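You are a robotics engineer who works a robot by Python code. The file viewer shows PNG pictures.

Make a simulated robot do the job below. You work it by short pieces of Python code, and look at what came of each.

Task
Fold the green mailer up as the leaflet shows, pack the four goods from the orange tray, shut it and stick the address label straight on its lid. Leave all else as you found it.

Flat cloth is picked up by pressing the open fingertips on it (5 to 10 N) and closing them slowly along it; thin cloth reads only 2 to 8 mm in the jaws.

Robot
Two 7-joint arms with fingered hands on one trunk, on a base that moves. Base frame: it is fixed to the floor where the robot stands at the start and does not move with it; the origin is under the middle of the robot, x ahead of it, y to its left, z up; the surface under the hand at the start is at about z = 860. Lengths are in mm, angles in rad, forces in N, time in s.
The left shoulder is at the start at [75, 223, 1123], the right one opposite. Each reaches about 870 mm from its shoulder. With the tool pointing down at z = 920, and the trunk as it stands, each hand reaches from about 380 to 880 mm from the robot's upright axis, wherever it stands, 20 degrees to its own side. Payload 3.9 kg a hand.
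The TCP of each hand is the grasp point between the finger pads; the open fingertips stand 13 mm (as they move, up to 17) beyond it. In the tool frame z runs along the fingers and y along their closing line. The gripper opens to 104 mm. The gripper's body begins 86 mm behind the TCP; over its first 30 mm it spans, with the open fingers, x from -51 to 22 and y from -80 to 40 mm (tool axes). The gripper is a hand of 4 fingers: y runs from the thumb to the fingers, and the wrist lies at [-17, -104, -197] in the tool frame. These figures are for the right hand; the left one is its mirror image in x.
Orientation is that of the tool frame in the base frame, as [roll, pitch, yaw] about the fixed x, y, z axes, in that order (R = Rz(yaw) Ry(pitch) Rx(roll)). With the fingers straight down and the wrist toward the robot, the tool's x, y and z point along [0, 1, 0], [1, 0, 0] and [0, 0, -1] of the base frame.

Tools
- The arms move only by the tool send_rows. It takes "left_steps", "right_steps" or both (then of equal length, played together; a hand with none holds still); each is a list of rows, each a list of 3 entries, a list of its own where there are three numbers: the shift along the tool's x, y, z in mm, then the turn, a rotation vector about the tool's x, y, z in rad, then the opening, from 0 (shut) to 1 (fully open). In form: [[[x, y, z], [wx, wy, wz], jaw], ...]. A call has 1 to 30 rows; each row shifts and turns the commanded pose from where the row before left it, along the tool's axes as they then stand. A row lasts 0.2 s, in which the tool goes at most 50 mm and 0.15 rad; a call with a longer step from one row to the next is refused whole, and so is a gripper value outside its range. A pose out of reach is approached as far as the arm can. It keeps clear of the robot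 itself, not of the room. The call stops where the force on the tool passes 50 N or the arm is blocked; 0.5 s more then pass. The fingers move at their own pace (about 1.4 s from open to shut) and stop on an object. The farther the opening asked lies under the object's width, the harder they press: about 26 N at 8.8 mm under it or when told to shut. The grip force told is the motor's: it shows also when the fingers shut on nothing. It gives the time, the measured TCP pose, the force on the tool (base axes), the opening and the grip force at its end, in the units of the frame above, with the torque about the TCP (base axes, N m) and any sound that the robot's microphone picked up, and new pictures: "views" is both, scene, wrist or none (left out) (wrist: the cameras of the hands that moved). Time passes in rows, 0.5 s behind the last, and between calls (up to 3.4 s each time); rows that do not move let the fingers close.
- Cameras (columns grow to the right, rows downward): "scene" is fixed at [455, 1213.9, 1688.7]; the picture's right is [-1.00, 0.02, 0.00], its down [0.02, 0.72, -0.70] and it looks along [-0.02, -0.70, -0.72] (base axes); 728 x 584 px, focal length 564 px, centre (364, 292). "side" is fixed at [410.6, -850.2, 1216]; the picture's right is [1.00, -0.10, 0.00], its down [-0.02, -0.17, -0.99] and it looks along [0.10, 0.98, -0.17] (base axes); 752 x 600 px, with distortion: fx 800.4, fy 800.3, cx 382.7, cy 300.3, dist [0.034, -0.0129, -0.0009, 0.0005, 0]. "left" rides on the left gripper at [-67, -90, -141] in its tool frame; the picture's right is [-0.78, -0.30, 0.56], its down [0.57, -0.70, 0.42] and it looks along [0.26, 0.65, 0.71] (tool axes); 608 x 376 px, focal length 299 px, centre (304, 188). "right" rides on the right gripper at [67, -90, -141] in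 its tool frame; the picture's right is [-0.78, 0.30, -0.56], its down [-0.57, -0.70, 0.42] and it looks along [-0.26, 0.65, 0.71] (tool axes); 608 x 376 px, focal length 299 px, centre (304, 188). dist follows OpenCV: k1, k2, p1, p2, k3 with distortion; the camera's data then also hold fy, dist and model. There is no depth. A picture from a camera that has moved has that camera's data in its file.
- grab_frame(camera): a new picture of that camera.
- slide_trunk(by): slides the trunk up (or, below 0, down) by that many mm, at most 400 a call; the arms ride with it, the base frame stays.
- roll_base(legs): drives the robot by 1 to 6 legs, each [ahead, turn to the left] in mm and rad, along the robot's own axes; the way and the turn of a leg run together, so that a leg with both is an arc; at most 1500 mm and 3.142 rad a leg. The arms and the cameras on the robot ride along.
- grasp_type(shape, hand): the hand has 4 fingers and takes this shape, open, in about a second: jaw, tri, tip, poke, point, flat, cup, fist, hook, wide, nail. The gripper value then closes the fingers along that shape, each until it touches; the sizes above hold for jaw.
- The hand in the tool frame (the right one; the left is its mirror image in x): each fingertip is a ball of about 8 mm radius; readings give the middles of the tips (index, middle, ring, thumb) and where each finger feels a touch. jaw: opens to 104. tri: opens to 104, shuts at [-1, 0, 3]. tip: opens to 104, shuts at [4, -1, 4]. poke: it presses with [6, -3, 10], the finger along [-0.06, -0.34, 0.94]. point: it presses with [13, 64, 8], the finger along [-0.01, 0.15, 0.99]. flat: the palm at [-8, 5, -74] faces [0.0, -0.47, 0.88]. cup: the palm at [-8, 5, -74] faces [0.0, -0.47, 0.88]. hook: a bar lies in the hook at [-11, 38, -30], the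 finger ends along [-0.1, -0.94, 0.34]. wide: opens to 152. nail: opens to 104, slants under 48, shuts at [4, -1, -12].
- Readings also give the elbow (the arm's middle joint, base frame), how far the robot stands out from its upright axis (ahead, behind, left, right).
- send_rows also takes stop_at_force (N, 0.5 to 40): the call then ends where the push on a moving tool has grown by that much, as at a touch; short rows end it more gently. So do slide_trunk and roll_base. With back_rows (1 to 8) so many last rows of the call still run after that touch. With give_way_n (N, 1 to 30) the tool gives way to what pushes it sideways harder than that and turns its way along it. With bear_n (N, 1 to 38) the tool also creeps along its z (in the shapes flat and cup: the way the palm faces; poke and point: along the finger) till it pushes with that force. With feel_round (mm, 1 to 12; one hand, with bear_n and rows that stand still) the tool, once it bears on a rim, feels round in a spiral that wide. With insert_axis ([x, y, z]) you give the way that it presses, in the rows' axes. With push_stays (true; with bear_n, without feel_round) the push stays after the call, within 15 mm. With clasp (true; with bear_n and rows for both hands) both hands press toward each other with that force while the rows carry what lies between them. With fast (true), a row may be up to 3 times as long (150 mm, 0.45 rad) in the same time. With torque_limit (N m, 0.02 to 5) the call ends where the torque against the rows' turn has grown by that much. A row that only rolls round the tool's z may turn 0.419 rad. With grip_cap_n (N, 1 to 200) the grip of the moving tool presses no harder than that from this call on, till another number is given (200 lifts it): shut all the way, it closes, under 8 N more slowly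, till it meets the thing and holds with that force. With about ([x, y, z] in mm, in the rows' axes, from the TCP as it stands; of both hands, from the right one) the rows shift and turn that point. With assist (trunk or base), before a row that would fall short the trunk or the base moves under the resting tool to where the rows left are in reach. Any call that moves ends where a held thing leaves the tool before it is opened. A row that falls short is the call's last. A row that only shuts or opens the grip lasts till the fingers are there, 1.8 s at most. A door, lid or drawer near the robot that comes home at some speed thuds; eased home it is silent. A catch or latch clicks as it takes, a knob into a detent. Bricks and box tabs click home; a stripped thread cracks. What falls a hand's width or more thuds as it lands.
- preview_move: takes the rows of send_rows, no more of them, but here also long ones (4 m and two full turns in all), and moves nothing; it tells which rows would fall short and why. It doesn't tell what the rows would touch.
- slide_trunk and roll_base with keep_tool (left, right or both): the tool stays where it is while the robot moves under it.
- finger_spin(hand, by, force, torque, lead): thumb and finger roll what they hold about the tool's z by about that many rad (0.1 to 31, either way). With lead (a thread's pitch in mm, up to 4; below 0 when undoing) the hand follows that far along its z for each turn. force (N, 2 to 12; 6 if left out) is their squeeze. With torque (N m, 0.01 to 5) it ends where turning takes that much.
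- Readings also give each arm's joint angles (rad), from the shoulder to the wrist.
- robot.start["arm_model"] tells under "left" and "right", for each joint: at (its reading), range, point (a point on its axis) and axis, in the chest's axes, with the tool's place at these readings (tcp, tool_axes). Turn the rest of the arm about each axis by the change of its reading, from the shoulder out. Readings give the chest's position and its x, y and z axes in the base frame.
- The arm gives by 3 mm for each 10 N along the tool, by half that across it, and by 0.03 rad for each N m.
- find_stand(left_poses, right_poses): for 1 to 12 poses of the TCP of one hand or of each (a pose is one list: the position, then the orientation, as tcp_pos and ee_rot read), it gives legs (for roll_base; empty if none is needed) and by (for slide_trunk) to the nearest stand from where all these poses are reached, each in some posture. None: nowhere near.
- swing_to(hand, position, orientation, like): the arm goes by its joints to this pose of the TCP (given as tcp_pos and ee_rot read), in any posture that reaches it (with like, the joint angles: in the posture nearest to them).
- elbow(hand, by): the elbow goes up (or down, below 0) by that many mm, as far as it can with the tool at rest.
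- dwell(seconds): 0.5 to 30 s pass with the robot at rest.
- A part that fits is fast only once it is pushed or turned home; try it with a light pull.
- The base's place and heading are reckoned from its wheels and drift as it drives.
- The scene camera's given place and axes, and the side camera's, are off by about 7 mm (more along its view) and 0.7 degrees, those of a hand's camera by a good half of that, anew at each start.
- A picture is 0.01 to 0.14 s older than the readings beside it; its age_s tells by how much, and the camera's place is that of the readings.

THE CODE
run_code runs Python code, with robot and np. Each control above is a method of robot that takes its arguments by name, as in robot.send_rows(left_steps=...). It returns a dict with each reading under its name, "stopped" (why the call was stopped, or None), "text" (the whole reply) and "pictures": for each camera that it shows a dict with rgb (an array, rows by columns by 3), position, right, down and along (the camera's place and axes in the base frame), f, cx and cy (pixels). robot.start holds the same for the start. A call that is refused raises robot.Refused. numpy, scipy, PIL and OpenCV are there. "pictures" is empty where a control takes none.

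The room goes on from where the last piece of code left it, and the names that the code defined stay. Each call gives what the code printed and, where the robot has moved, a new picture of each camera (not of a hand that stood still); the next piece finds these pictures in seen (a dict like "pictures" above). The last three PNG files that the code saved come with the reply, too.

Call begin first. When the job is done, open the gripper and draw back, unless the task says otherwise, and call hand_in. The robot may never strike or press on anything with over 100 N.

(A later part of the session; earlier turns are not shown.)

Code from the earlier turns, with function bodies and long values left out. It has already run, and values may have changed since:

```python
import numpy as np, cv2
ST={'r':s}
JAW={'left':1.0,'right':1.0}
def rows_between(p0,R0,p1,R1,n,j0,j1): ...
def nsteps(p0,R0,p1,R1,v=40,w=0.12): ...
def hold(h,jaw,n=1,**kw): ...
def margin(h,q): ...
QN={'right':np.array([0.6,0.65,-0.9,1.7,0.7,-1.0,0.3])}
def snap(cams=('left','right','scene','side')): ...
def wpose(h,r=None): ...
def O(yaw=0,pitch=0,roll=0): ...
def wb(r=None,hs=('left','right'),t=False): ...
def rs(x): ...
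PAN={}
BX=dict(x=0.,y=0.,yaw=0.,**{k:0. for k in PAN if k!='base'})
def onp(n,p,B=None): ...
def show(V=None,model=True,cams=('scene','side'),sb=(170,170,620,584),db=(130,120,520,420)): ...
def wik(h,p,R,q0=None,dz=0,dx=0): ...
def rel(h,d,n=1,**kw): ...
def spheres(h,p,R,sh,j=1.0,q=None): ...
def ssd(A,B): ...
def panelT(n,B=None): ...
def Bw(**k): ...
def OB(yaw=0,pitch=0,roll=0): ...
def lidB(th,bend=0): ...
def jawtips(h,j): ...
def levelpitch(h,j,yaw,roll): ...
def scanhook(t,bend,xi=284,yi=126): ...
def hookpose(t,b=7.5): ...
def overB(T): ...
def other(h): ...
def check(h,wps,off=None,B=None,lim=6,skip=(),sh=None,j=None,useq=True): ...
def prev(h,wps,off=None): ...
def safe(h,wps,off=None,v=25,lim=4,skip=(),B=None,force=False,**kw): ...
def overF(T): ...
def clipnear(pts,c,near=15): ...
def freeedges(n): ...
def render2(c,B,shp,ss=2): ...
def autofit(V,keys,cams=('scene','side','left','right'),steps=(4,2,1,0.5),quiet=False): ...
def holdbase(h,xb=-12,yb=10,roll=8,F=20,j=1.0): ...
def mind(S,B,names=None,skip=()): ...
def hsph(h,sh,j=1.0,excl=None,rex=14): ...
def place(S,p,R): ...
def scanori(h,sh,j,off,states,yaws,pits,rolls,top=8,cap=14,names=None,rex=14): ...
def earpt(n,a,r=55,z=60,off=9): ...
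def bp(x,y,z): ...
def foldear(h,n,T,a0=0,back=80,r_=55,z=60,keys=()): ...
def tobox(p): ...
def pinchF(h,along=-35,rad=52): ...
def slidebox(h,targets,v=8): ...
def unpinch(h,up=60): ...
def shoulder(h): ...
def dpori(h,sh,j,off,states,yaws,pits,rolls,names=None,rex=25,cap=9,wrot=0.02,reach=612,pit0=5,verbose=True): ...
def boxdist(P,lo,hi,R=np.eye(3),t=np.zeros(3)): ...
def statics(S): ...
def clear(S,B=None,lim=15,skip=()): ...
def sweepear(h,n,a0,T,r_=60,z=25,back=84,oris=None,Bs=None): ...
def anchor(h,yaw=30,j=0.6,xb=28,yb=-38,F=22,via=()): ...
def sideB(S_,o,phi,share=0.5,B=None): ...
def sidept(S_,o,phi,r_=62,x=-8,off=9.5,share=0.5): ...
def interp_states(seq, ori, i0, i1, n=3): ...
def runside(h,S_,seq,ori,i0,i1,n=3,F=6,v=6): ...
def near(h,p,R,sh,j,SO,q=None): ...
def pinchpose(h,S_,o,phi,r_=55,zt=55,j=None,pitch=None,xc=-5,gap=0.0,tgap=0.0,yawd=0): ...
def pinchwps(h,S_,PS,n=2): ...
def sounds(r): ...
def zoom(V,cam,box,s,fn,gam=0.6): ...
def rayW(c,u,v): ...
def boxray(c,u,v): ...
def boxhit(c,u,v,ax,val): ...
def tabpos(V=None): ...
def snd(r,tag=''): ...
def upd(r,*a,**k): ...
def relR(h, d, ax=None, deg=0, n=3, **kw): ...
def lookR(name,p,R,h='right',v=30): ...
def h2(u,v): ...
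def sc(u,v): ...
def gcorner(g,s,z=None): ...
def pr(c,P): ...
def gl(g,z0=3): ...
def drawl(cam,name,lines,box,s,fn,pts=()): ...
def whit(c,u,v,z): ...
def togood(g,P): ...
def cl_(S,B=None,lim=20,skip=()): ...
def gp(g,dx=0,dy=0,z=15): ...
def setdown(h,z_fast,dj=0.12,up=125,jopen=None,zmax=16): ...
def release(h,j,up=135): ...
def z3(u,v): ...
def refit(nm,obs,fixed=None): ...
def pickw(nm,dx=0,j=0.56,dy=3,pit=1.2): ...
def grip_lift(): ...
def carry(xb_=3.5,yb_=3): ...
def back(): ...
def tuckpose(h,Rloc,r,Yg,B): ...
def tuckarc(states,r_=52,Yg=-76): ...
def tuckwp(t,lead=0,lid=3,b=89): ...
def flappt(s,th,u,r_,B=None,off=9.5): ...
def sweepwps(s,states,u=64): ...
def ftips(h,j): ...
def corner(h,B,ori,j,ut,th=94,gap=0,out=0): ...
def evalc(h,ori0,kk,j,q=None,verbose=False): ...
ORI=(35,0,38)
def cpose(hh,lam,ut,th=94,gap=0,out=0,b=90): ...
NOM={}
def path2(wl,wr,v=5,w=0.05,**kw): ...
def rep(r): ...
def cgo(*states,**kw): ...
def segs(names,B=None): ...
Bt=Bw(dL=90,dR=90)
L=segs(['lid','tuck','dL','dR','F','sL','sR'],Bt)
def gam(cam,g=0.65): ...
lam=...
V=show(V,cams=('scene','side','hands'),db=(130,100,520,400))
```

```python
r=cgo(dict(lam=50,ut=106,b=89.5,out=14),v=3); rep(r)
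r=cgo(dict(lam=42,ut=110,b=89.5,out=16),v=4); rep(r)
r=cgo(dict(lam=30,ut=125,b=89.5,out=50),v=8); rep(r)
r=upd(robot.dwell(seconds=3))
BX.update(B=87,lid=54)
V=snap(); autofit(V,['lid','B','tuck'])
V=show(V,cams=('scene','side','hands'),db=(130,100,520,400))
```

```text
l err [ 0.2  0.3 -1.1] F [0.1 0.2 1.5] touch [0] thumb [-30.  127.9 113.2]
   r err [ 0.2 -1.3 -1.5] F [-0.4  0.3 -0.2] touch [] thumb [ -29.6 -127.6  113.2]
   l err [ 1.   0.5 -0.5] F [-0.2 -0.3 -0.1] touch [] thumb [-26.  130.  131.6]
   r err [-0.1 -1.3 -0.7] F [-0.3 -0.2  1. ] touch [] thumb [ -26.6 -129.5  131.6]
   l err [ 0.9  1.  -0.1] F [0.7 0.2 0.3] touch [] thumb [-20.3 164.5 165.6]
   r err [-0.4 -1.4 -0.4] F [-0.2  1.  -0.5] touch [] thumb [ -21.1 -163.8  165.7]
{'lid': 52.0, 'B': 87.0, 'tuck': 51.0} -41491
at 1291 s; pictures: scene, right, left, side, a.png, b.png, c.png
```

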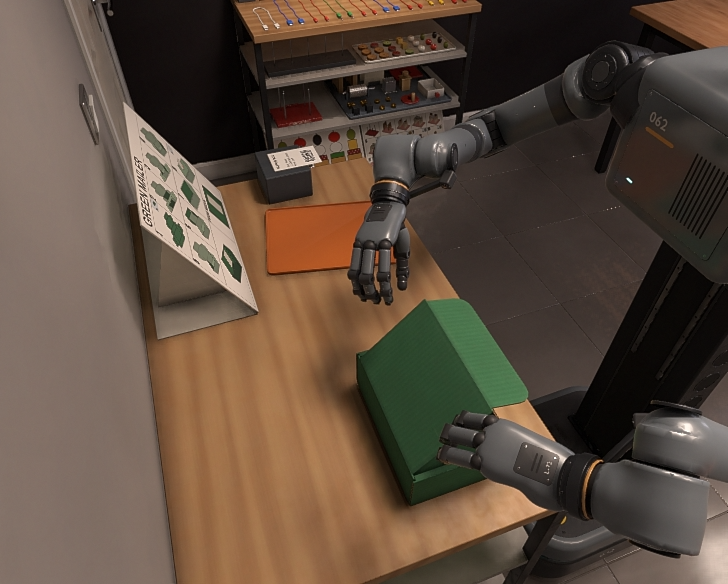

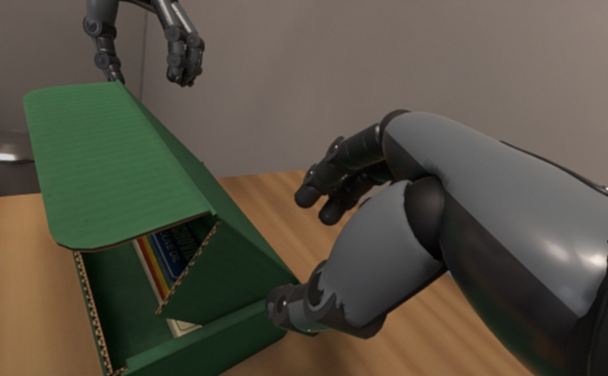

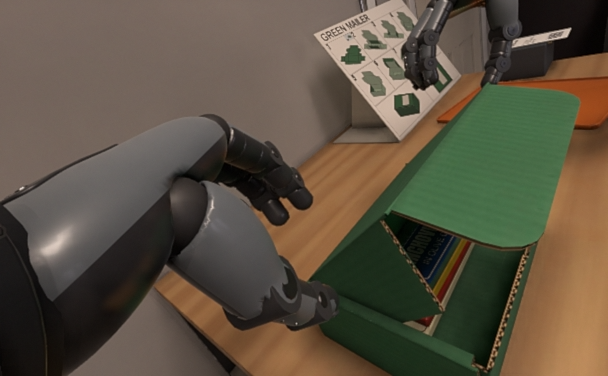

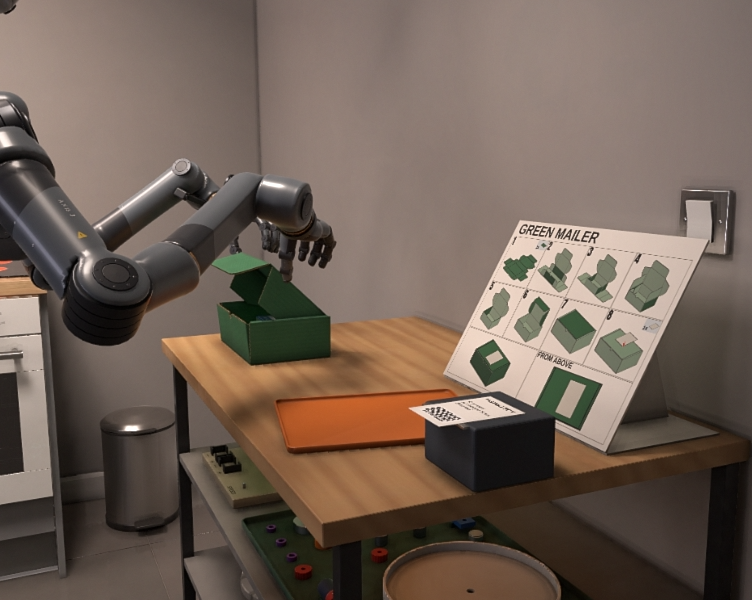

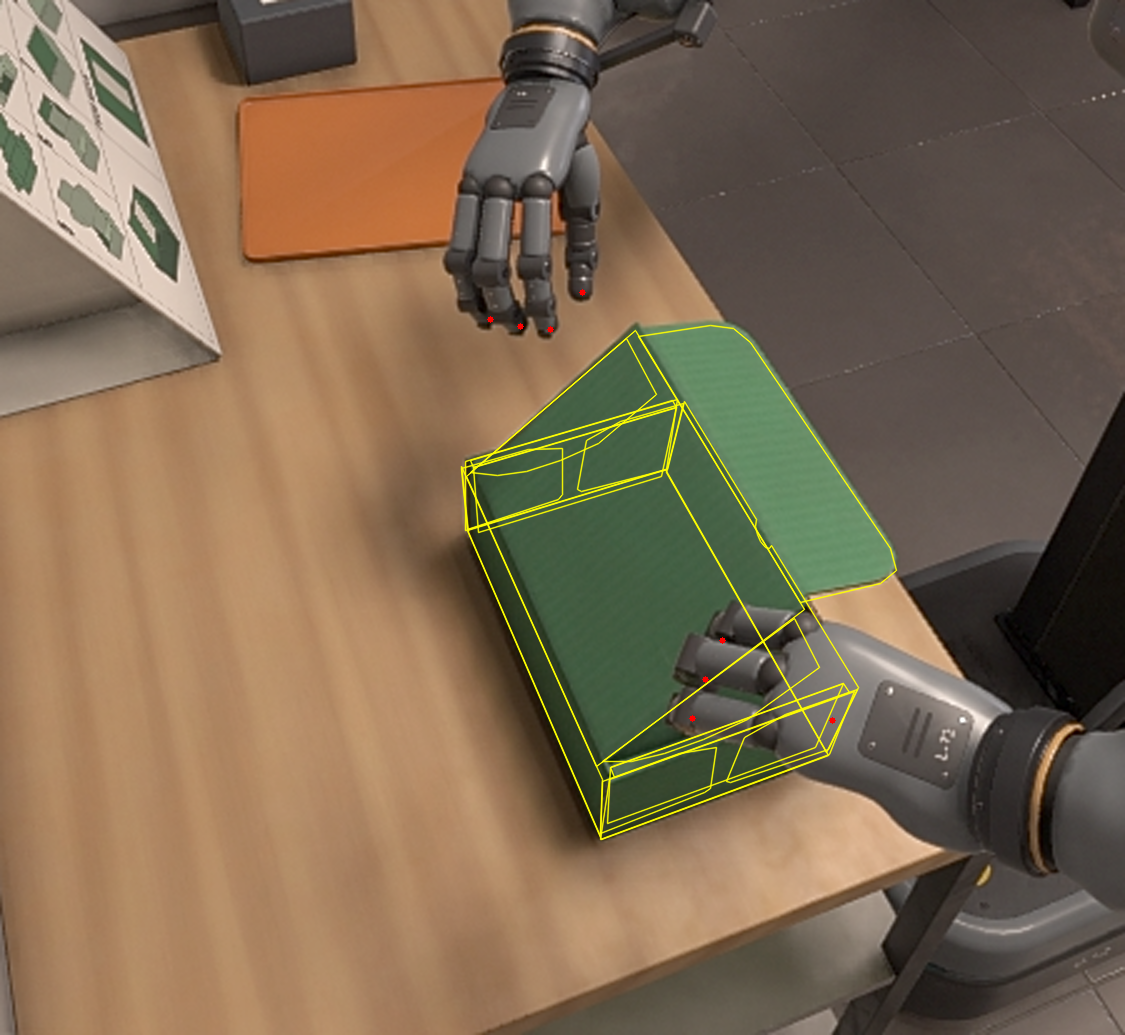

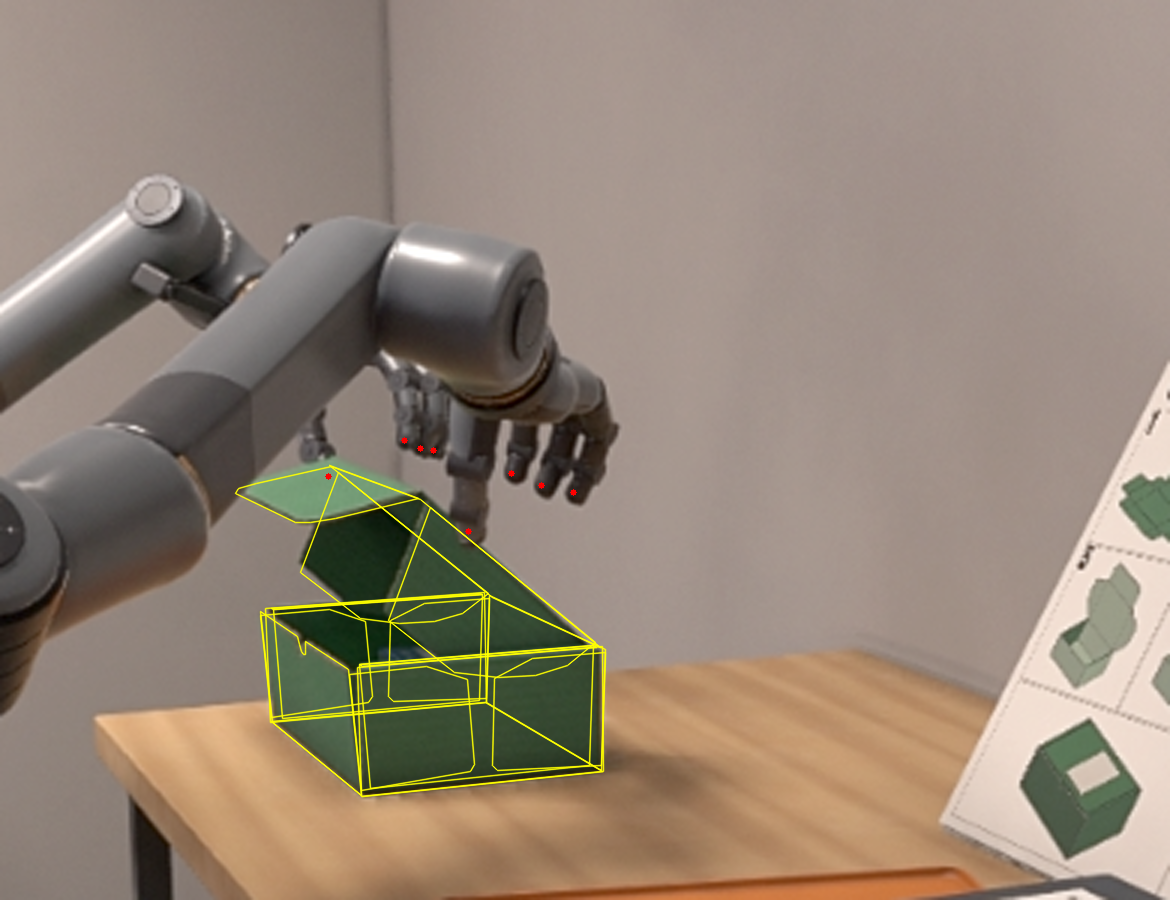

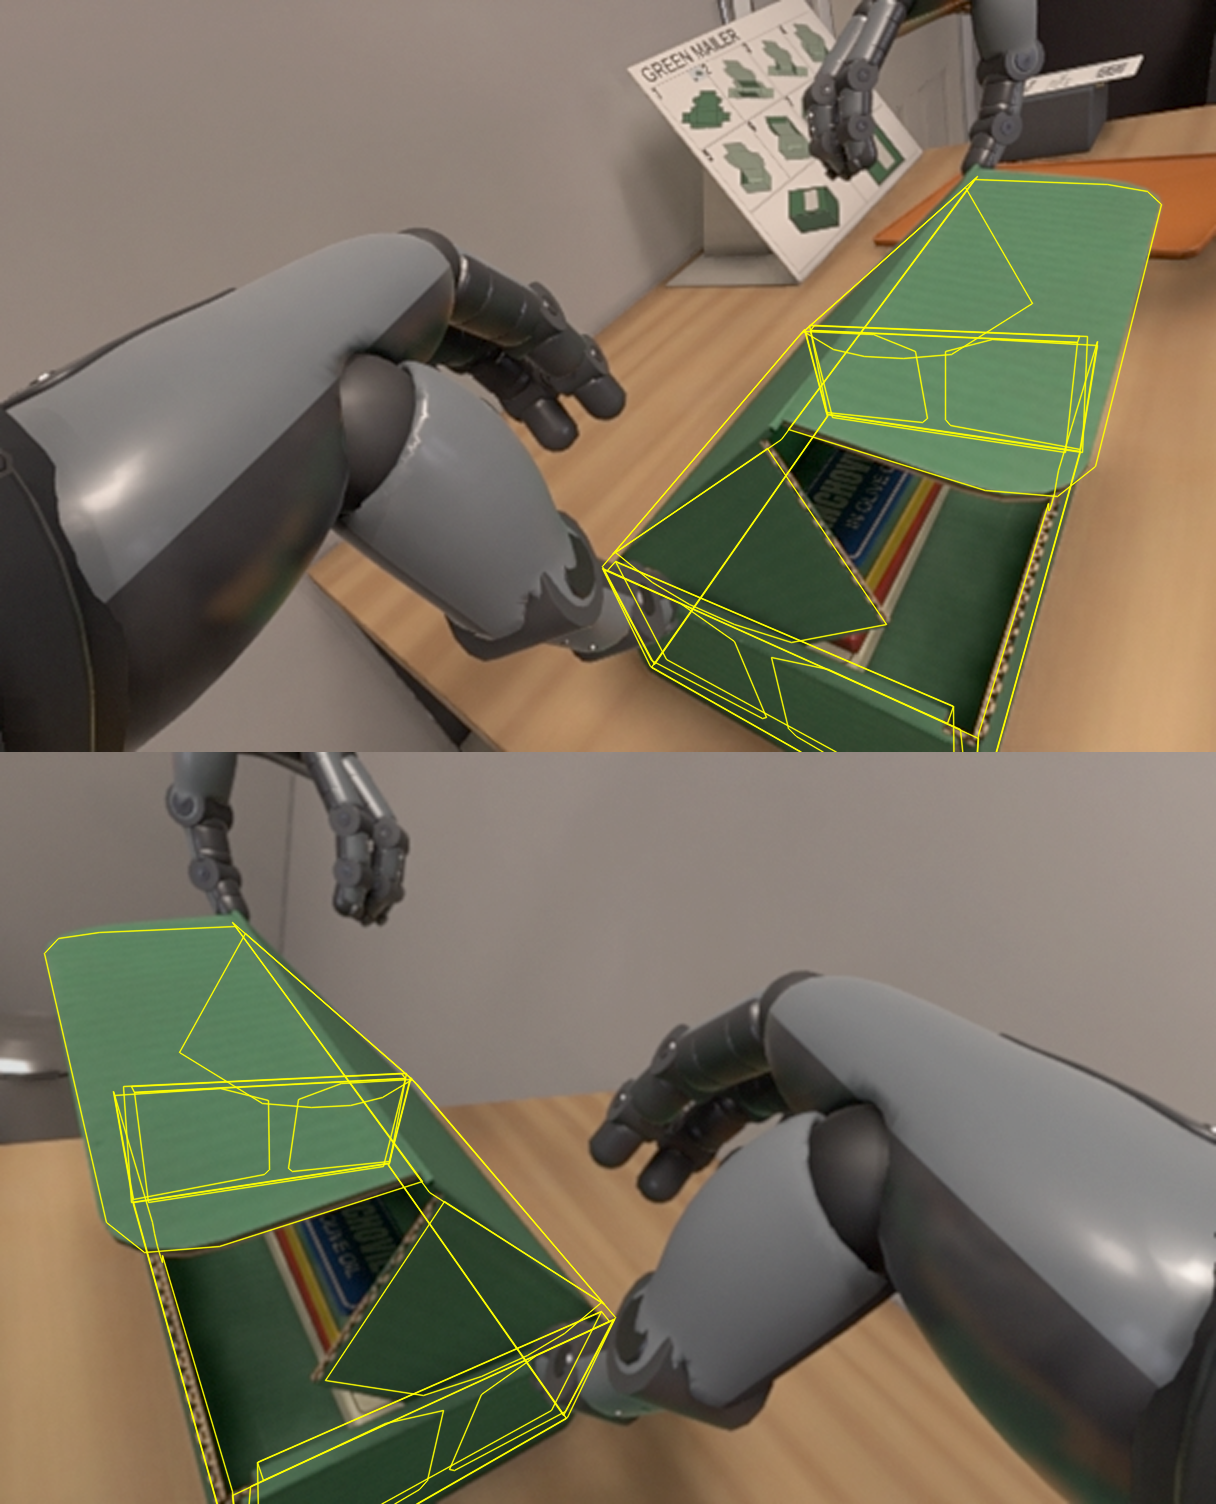

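```python
BX.update(B=87,lid=51.5,tuck=53)
from scipy.optimize import brentq
JT=0.55; YT=10; YAWT,ROLLT=8,8
def astride(lam,th,r_,gap=None,pitch=None,b=87,back=0):
    B=Bw(B=b,lid=lam+90-b,tuck=th); pt=onp('tuck',[307.5+r_,YT,1.5-9.5-back],B); T=ftips('right',JT); Rl,t=panelT('lid',B)
    def f(pi):
        R=OB(YAWT,pi,ROLLT); p=pt-R@T[3]; L=(p+T[:3]@R.T-t)@Rl; k=L[:,2].argmax()
        return -8-L[k,2],p,R,L[k,0]-155.5
    if pitch is None: pitch=brentq(lambda x:f(x)[0]-gap,-10,70)
    g,p,R,u=f(pitch); tip=tobox(onp('tuck',[379.5,0,1.5],B))
    return p,R,B,dict(pitch=round(float(pitch),1),gap=round(float(g),1),u=round(float(u)),tip=np.round(tip[[0,2]],1).tolist())
q=QN['right']
pS,RS_,_=corner('left',Bw(B=87,lid=0),(*ORI,0),0.5,-28,gap=0,out=20)
qS,e=wik('left',pS,RS_,np.array(ST['r']['left_joint angles'])); SS=spheres('left',pS,RS_,'jaw',0.5,qS); print('stop',pS,qS,e,cl_(SS,None,15),tobox(pS+RS_@ftips('left',.5)[0]))
for st in [dict(lam=48.5,th=53,r_=46,pitch=25,back=10),dict(lam=48.5,th=70,r_=46,pitch=25),dict(lam=49,th=85,r_=46,pitch=25),dict(lam=51,th=97,r_=46,gap=1),dict(lam=55,th=102,r_=46,gap=0),dict(lam=59,th=102,r_=46,gap=0),dict(lam=63,th=102,r_=46,gap=0),dict(lam=67,th=102,r_=46,gap=0)]:
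    p,R,B,inf=astride(**st); q,e=wik('right',p,R,q); S=spheres('right',p,R,'jaw',JT,q); Tt=p+ftips('right',JT)@R.T
    far=np.min([np.linalg.norm(S[:,:3]-Tt[i],axis=1) for i in range(4)],0)>12
    print(st['lam'],st['th'],np.round(p),inf,round(e,3),round(margin('right',q),2),q,cl_(S[far],B,8),'F',round(mind(S,B,['F'])),'other',round(ssd(S,SS)))
```

```text
stop [ 61.46 192.41  55.15] [ 0.57  0.52 -0.12  1.27  1.38 -1.42 -0.24] 0.0006253747522035423 {'B': 0, 'lid': 13, 'eBL': 8, 'oL': 6, 'iL': 13} [89.99 89.42 58.24]
48.5 53 [-55.  90. 207.] {'pitch': 25.0, 'gap': 30.9, 'u': 167, 'tip': [-102.8, 165.8]} 0.0 0.39 [ 0.57  0.28 -1.02  2.12 -0.27 -1.51  1.14] {} F 102 other 145
48.5 70 [-51.  90. 184.] {'pitch': 25.0, 'gap': 16.0, 'u': 149, 'tip': [-95.5, 145.8]} 0.0 0.42 [ 0.54  0.3  -1.04  2.09 -0.3  -1.44  1.17] {} F 78 other 144
49 85 [-47.  90. 171.] {'pitch': 25.0, 'gap': 10.7, 'u': 137, 'tip': [-84.9, 129.1]} 0.0 0.45 [ 0.53  0.31 -1.05  2.06 -0.31 -1.41  1.18] {} F 66 other 143
51 97 [-40.  90. 152.] {'pitch': 14.7, 'gap': 1.0, 'u': 114, 'tip': [-74.7, 114.0]} 0.0 0.5 [ 0.56  0.26 -0.97  2.01 -0.11 -1.49  1.12] {'tuck': 8} F 54 other 133
55 102 [-42.  90. 141.] {'pitch': 17.7, 'gap': 0.0, 'u': 104, 'tip': [-71.1, 100.3]} 0.0 0.51 [ 0.53  0.29 -1.02  2.   -0.19 -1.42  1.15] {'tuck': 7} F 41 other 128
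59 102 [-46.  90. 133.] {'pitch': 21.7, 'gap': 0.0, 'u': 104, 'tip': [-72.1, 89.6]} 0.0 0.51 [ 0.49  0.32 -1.06  2.01 -0.29 -1.36  1.2 ] {'tuck': 7} F 30 other 127
63 102 [-49.  90. 124.] {'pitch': 25.8, 'gap': -0.0, 'u': 104, 'tip': [-72.5, 78.9]} 0.0 0.52 [ 0.46  0.34 -1.11  1.99 -0.4  -1.29  1.26] {'tuck': 7} F 19 other 127
67 102 [-52.  89. 115.] {'pitch': 29.8, 'gap': 0.0, 'u': 104, 'tip': [-72.1, 68.1]} 0.0 0.54 [ 0.43  0.37 -1.14  1.97 -0.52 -1.23  1.33] {'tuck': 7} F 8 other 126
at 1291 s; pictures: none, as the robot has not moved
```

```python
pS,RS_,_=corner('left',Bw(B=87,lid=0),(*ORI,0),0.5,-28,gap=4,out=21)
r=safe('left',[(pS+np.array([5,40,90]),RS_),(pS+np.array([3,25,0]),RS_),(pS,RS_)],v=20,lim=2); 
for i in range(7):
    r=rel('left',[-1,0,0],1)
    if r.get('left_touch'): break
print(i); wb(r,['left'],t=True)
r=hold('right',JT,2)
p0,R0_a,B,inf=astride(48.5,53,50,pitch=25,back=12)
r=safe('right',[(np.array([-25,-40,235.]),O(20,25,22)),(p0+np.array([0,0,25]),R0_a),(p0,R0_a)],v=20); wb(r,['right'],t=True)
V=snap(); autofit(V,['lid','tuck'])
V=show(V,cams=('scene','side','hands'),db=(130,100,520,400))
```

```text
check left: other arm 222, ik 0.001, margin 0.44, q_end [0.58, 0.51, -0.11, 1.24, 1.37, -1.43, -0.25] {}
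6
 l: p=[58.5, 192.7, 54.3] ypr=[-34.7, -0.2, -38.0] F=[-0.3, 0.1, -0.3] op=52.7 g=0.1 q=[0.56, 0.51, -0.11, 1.27, 1.36, -1.43, -0.24]
    tips [[79.7, 164.8, 57.2], [89.5, 178.6, 43.8], [100.7, 194.2, 34.1], [28.2, 211.9, 52.4]]
check right: other arm 145, ik 0.001, margin 0.14, q_end [0.56, 0.27, -1.02, 2.13, -0.28, -1.52, 1.12] {}
 r: p=[-60.4, 88.5, 207.3] ypr=[8.0, 25.0, 8.2] F=[0.2, 1.0, 0.0] op=56.7 g=0.0 q=[0.54, 0.25, -1.0, 2.13, -0.3, -1.51, 1.1]
    tips [[-28.8, 103.5, 220.5], [-23.2, 83.7, 217.8], [-22.3, 60.7, 218.1], [-93.3, 84.4, 189.1]]
{'lid': 51.0, 'tuck': 49.5} -50981
at 1302 s; pictures: scene, right, left, side, a.png, b.png, c.png
```

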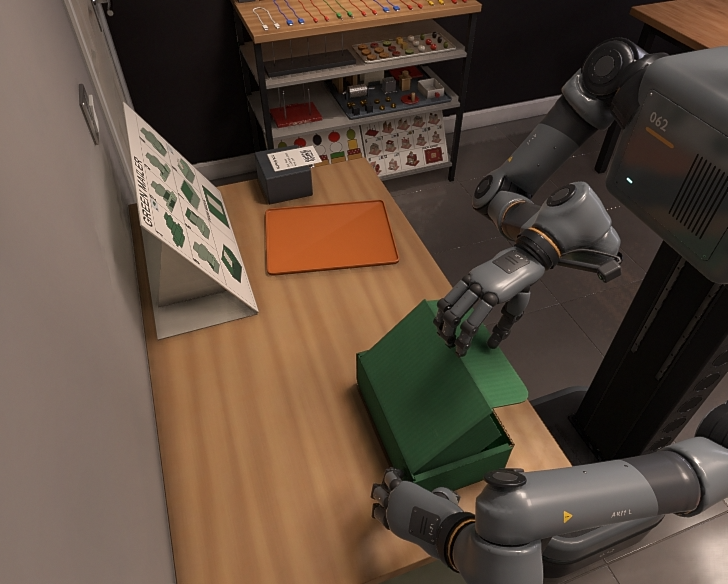

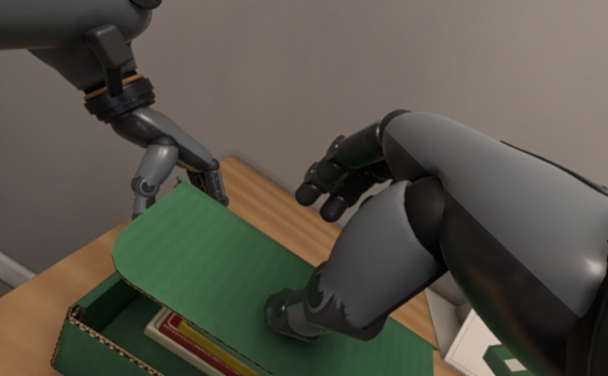

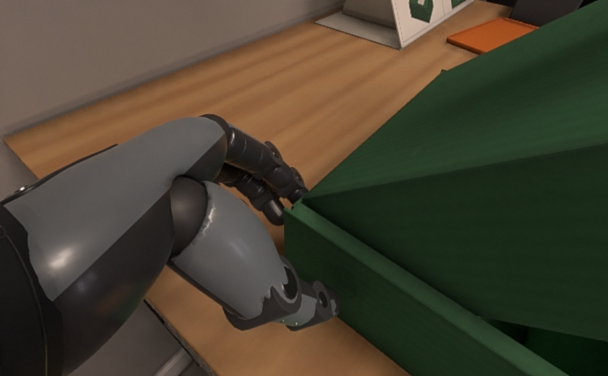

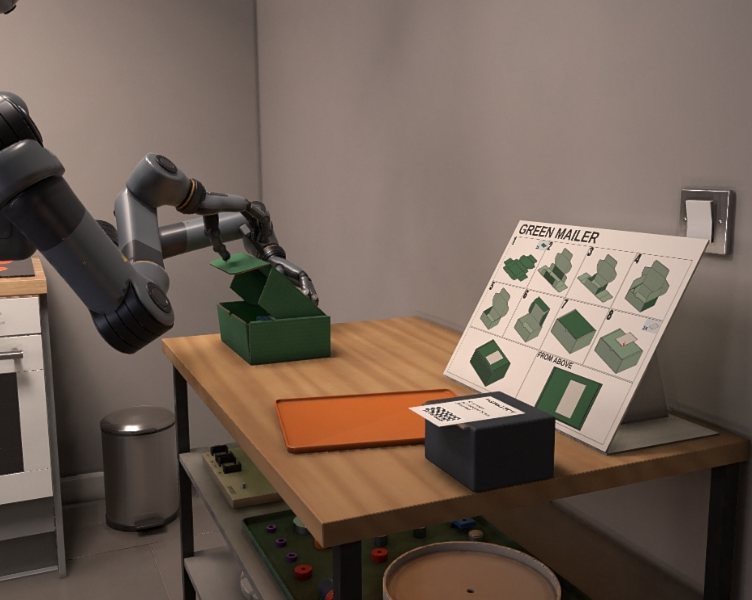

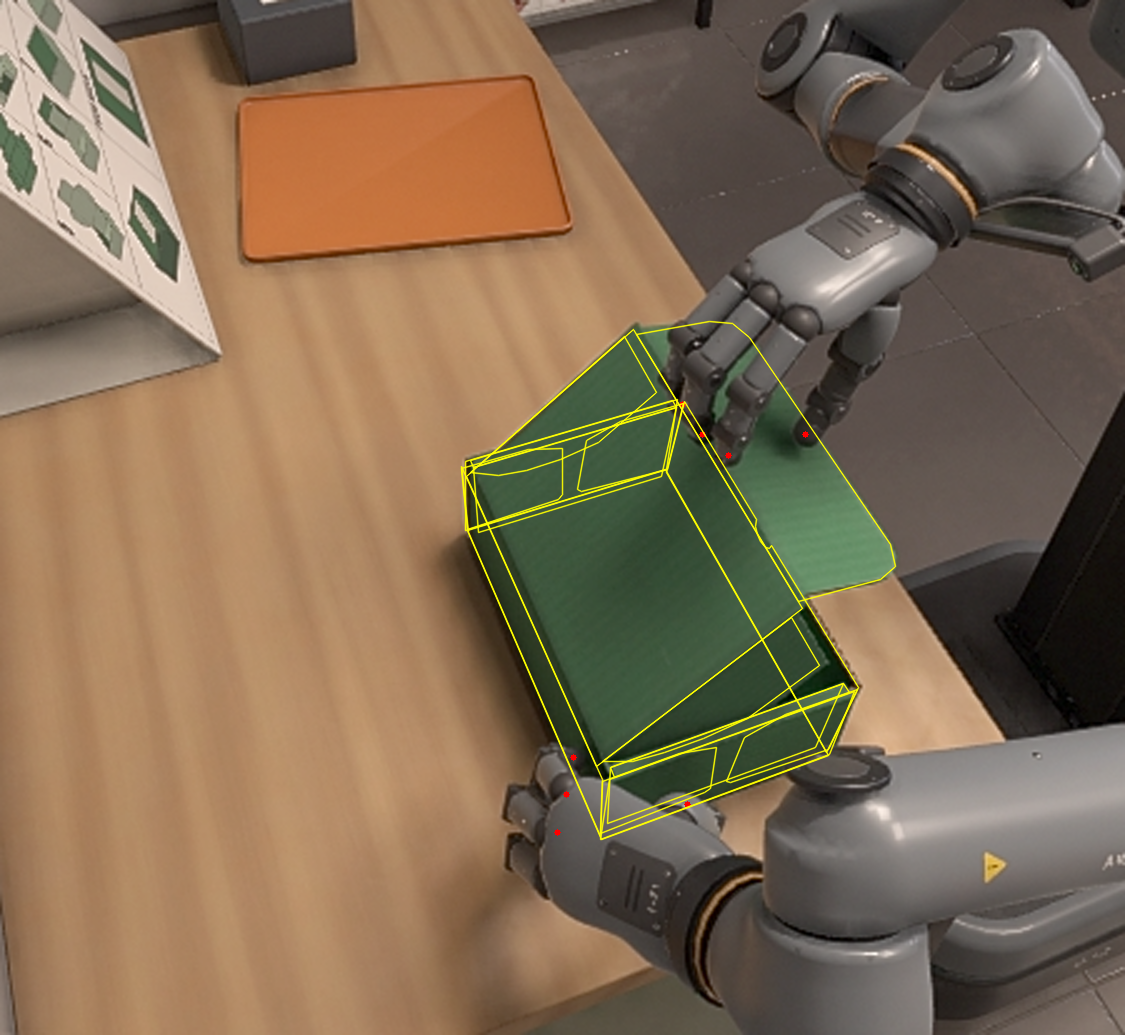

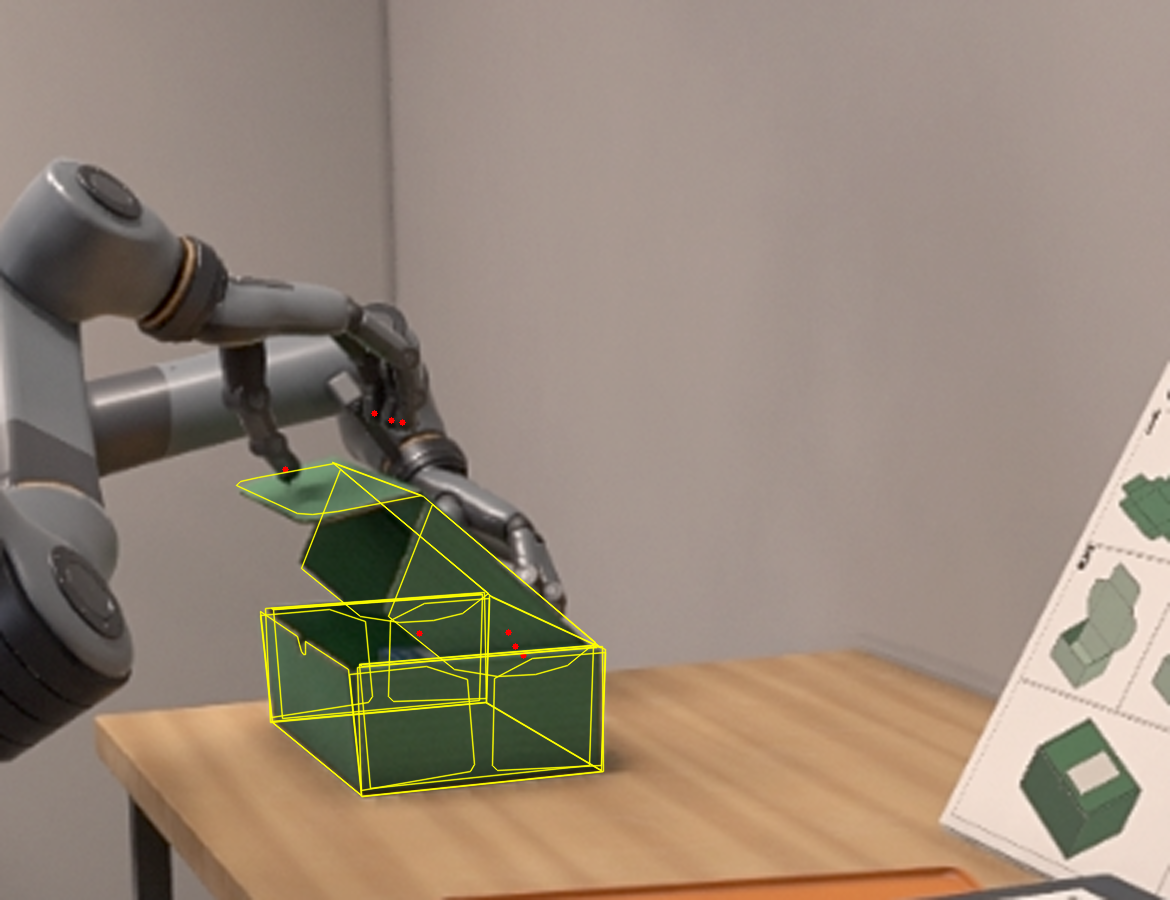

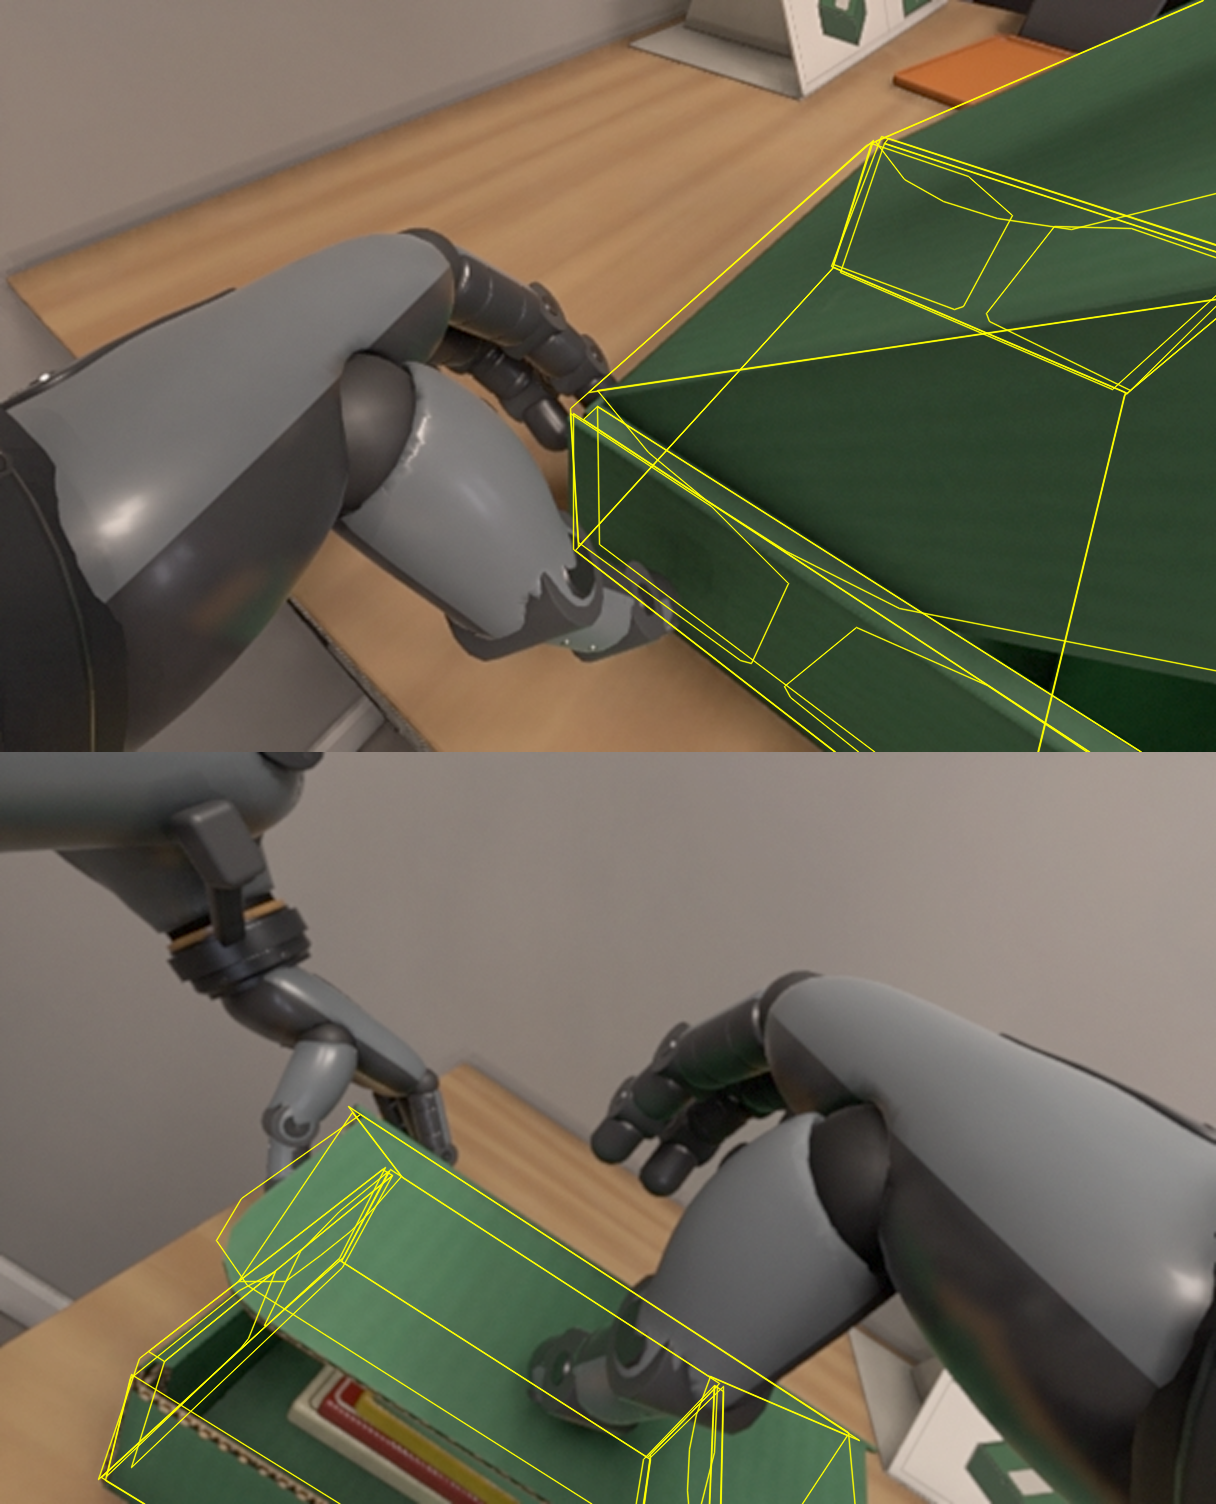

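```python
def path1(hh,wps,v=4,w=0.05,**kw):
    A=[]
    for a in wps:
        n=nsteps(*NOM[hh],*a,v,w); A+=rows_between(*NOM[hh],*a,n,JAW[hh],JAW[hh]); NOM[hh]=a
    for i in range(0,len(A),30):
        r=upd(robot.send_rows(**{hh+'_steps':A[i:i+30]},**kw))
        if r['stopped']: print('STOP',r['stopped']);break
    return r
for hh in ('left','right'): NOM[hh]=wpose(hh)
BX.update(B=90,lid=47,tuck=57)
for st in [dict(lam=47,th=58,r_=50,pitch=24),dict(lam=47.5,th=70,r_=49,pitch=22),dict(lam=48,th=82,r_=48,pitch=20),dict(lam=49.5,th=93,r_=46.5,pitch=18),dict(lam=52,th=100,r_=46,gap=1),dict(lam=56,th=104,r_=45.5,gap=0)]:
    p,R,B,inf=astride(b=90,**st); r=path1('right',[(p,R)]); print(st,inf); rep(r)
    if np.linalg.norm(r['right_contact_force'])>9: print('high'); break
BX.update(B)
V=snap()
L=segs(['lid','tuck','dR','F','sL','sR','B'])
drawl(gam(V['side']),'side',L,(205,250,345,375),7,'a.png'); drawl(gam(V['right']),'right',L,(0,60,400,376),2.8,'b.png')
```

```text
{'lam': 47, 'th': 58, 'r_': 50, 'pitch': 24} {'pitch': 24.0, 'gap': 18.8, 'u': 159, 'tip': [-103.2, 164.5]}
   l err [-0.2 -0.3  0.1] F [0.1 0.2 0. ] touch [] thumb [ 34.5 136.2  52.4]
   r err [ 0.7 -0.3  1.3] F [-0.4  0.3  0.5] touch [3] thumb [-84.4   9.9 179.5]
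{'lam': 47.5, 'th': 70, 'r_': 49, 'pitch': 22} {'pitch': 22.0, 'gap': 12.1, 'u': 148, 'tip': [-98.4, 148.9]}
   l err [-0.4 -0.2  0.2] F [ 0.4 -0.4  0. ] touch [] thumb [ 34.4 136.4  52.5]
   r err [ 2.2 -1.2  3.4] F [-1.1 -0.3  2. ] touch [3] thumb [-81.    9.  170.2]
{'lam': 48, 'th': 82, 'r_': 48, 'pitch': 20} {'pitch': 20.0, 'gap': 7.2, 'u': 135, 'tip': [-90.6, 134.9]}
   l err [-0.5 -0.3  0.4] F [-0.9 -0.  -0.1] touch [] thumb [ 34.2 136.2  52.7]
   r err [0.7 0.4 2.6] F [-2.7  1.4  2.1] touch [3] thumb [-79.5  10.1 159.7]
{'lam': 49.5, 'th': 93, 'r_': 46.5, 'pitch': 18} {'pitch': 18.0, 'gap': 4.3, 'u': 122, 'tip': [-81.9, 121.1]}
   l err [-0.3 -0.2  0.5] F [ 1.1  0.1 -0.7] touch [0] thumb [ 34.5 136.3  52.8]
   r err [ 0.5 -0.6  1.7] F [-2.3  0.2  3.3] touch [3] thumb [-74.   10.2 148.1]
{'lam': 52, 'th': 100, 'r_': 46, 'gap': 1} {'pitch': 15.8, 'gap': 1.0, 'u': 107, 'tip': [-76.1, 109.5]}
   l err [-0.5 -0.5  0.4] F [ 1.6 -0.4 -0.8] touch [0] thumb [ 34.3 136.1  52.7]
   r err [-1.9 -0.6  3. ] F [-2.4 -0.2  2.2] touch [3] thumb [-74.7  10.2 139.2]
{'lam': 56, 'th': 104, 'r_': 45.5, 'gap': 0} {'pitch': 18.1, 'gap': 0.0, 'u': 102, 'tip': [-73.1, 96.8]}
   l err [-0.3 -1.   1. ] F [ 0.   0.4 -0.2] touch [0] thumb [ 34.4 135.5  53.2]
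   r err [ 0.1 -0.6  3.6] F [-3.  -0.3  2. ] touch [3] thumb [-73.5   8.9 127.1]
at 1309 s; pictures: scene, right, side, a.png, b.png
```

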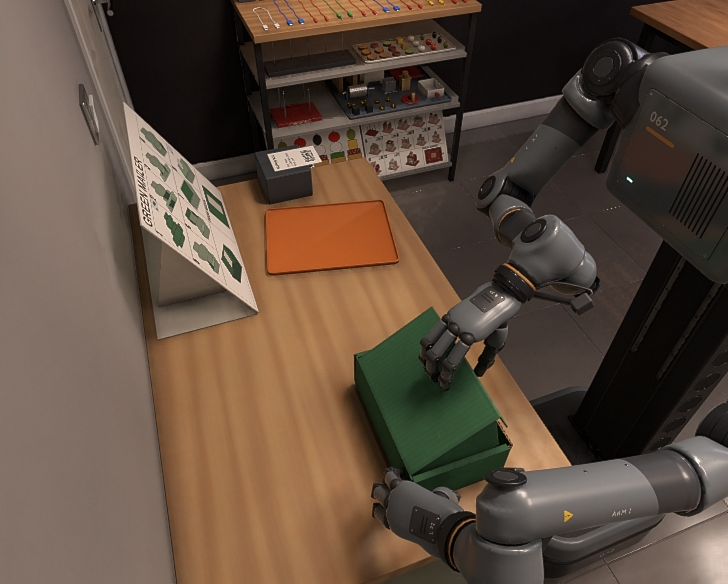

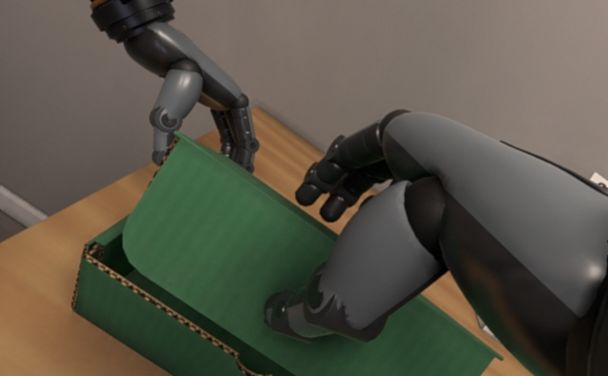

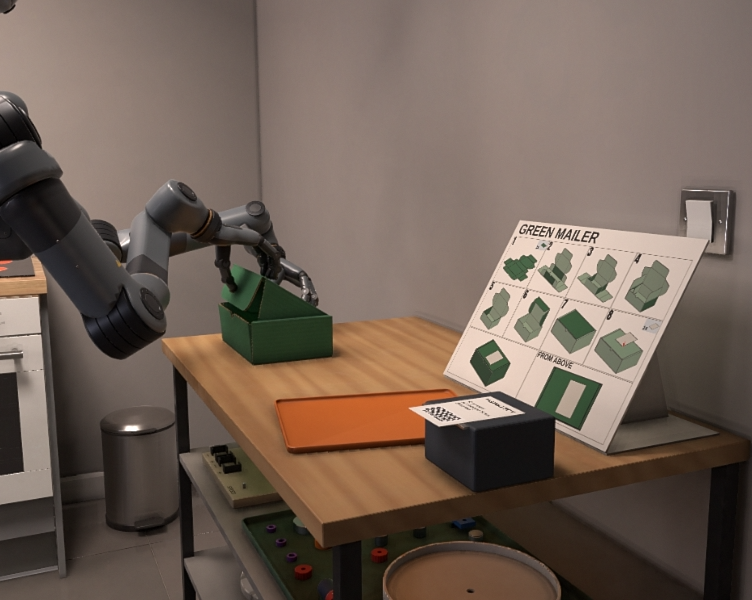

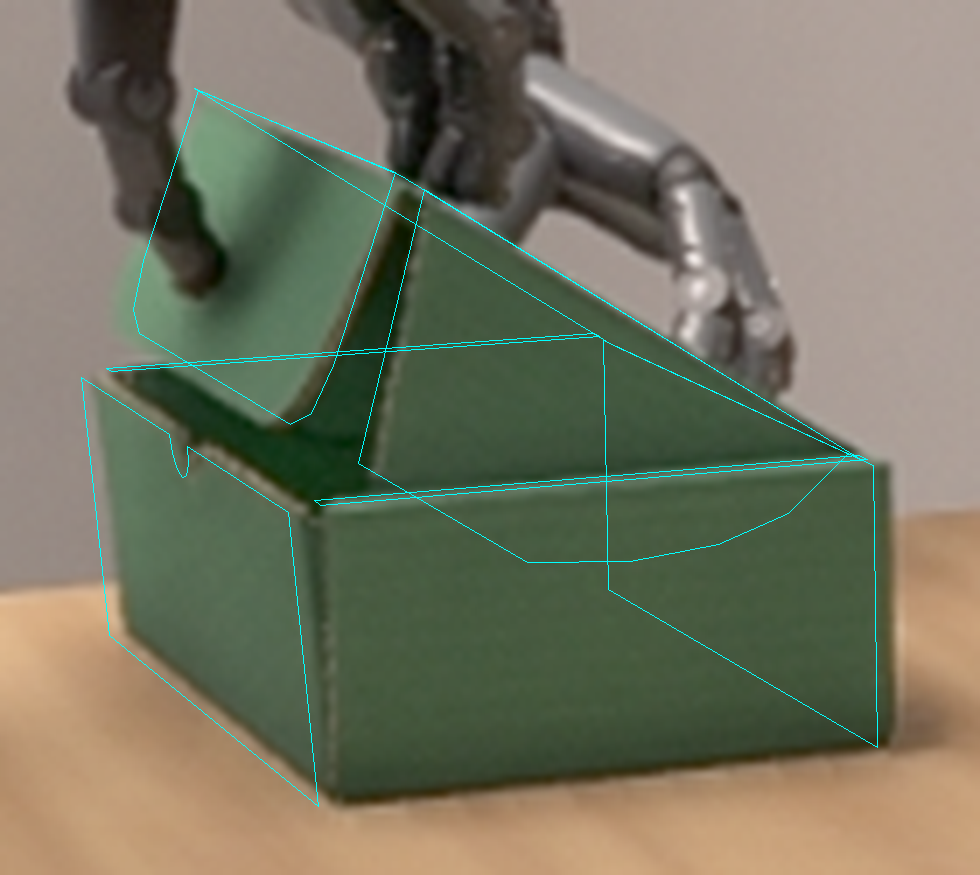

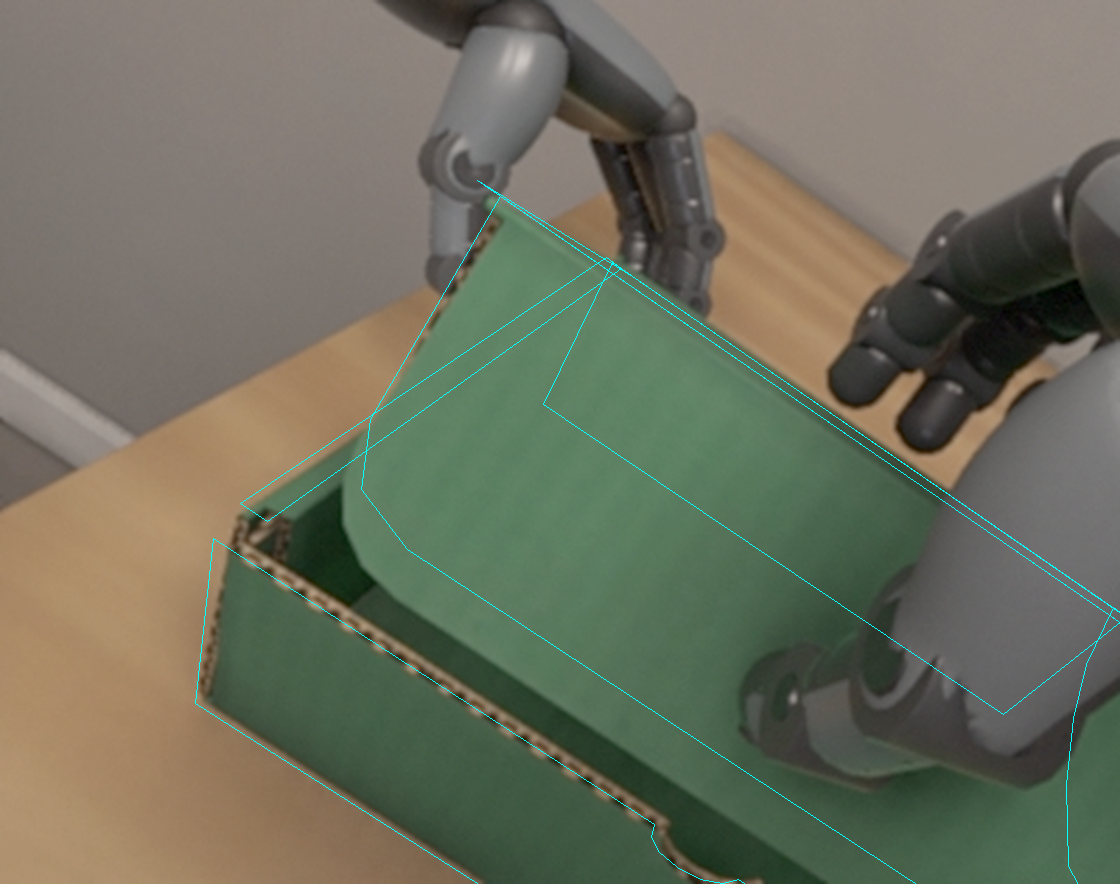

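```python
B0=dict(BX)
autofit(V,['x','y','yaw','lid','tuck','F','B'])
L=segs(['lid','tuck','dR','F','sL','sR','B','oL','oR'])
drawl(gam(V['side']),'side',L,(205,250,345,375),7,'a.png'); drawl(gam(V['right']),'right',L,(0,60,560,376),2,'b.png');drawl(gam(V['scene']),'scene',L,(340,295,530,515),5,'c.png')
```

```text
{'x': -5.0, 'y': 75.0, 'yaw': -0.3, 'lid': 56.0, 'tuck': 108.5, 'F': 86.0, 'B': 91.0} -49075
at 1309 s; pictures: a.png, b.png, c.png
```

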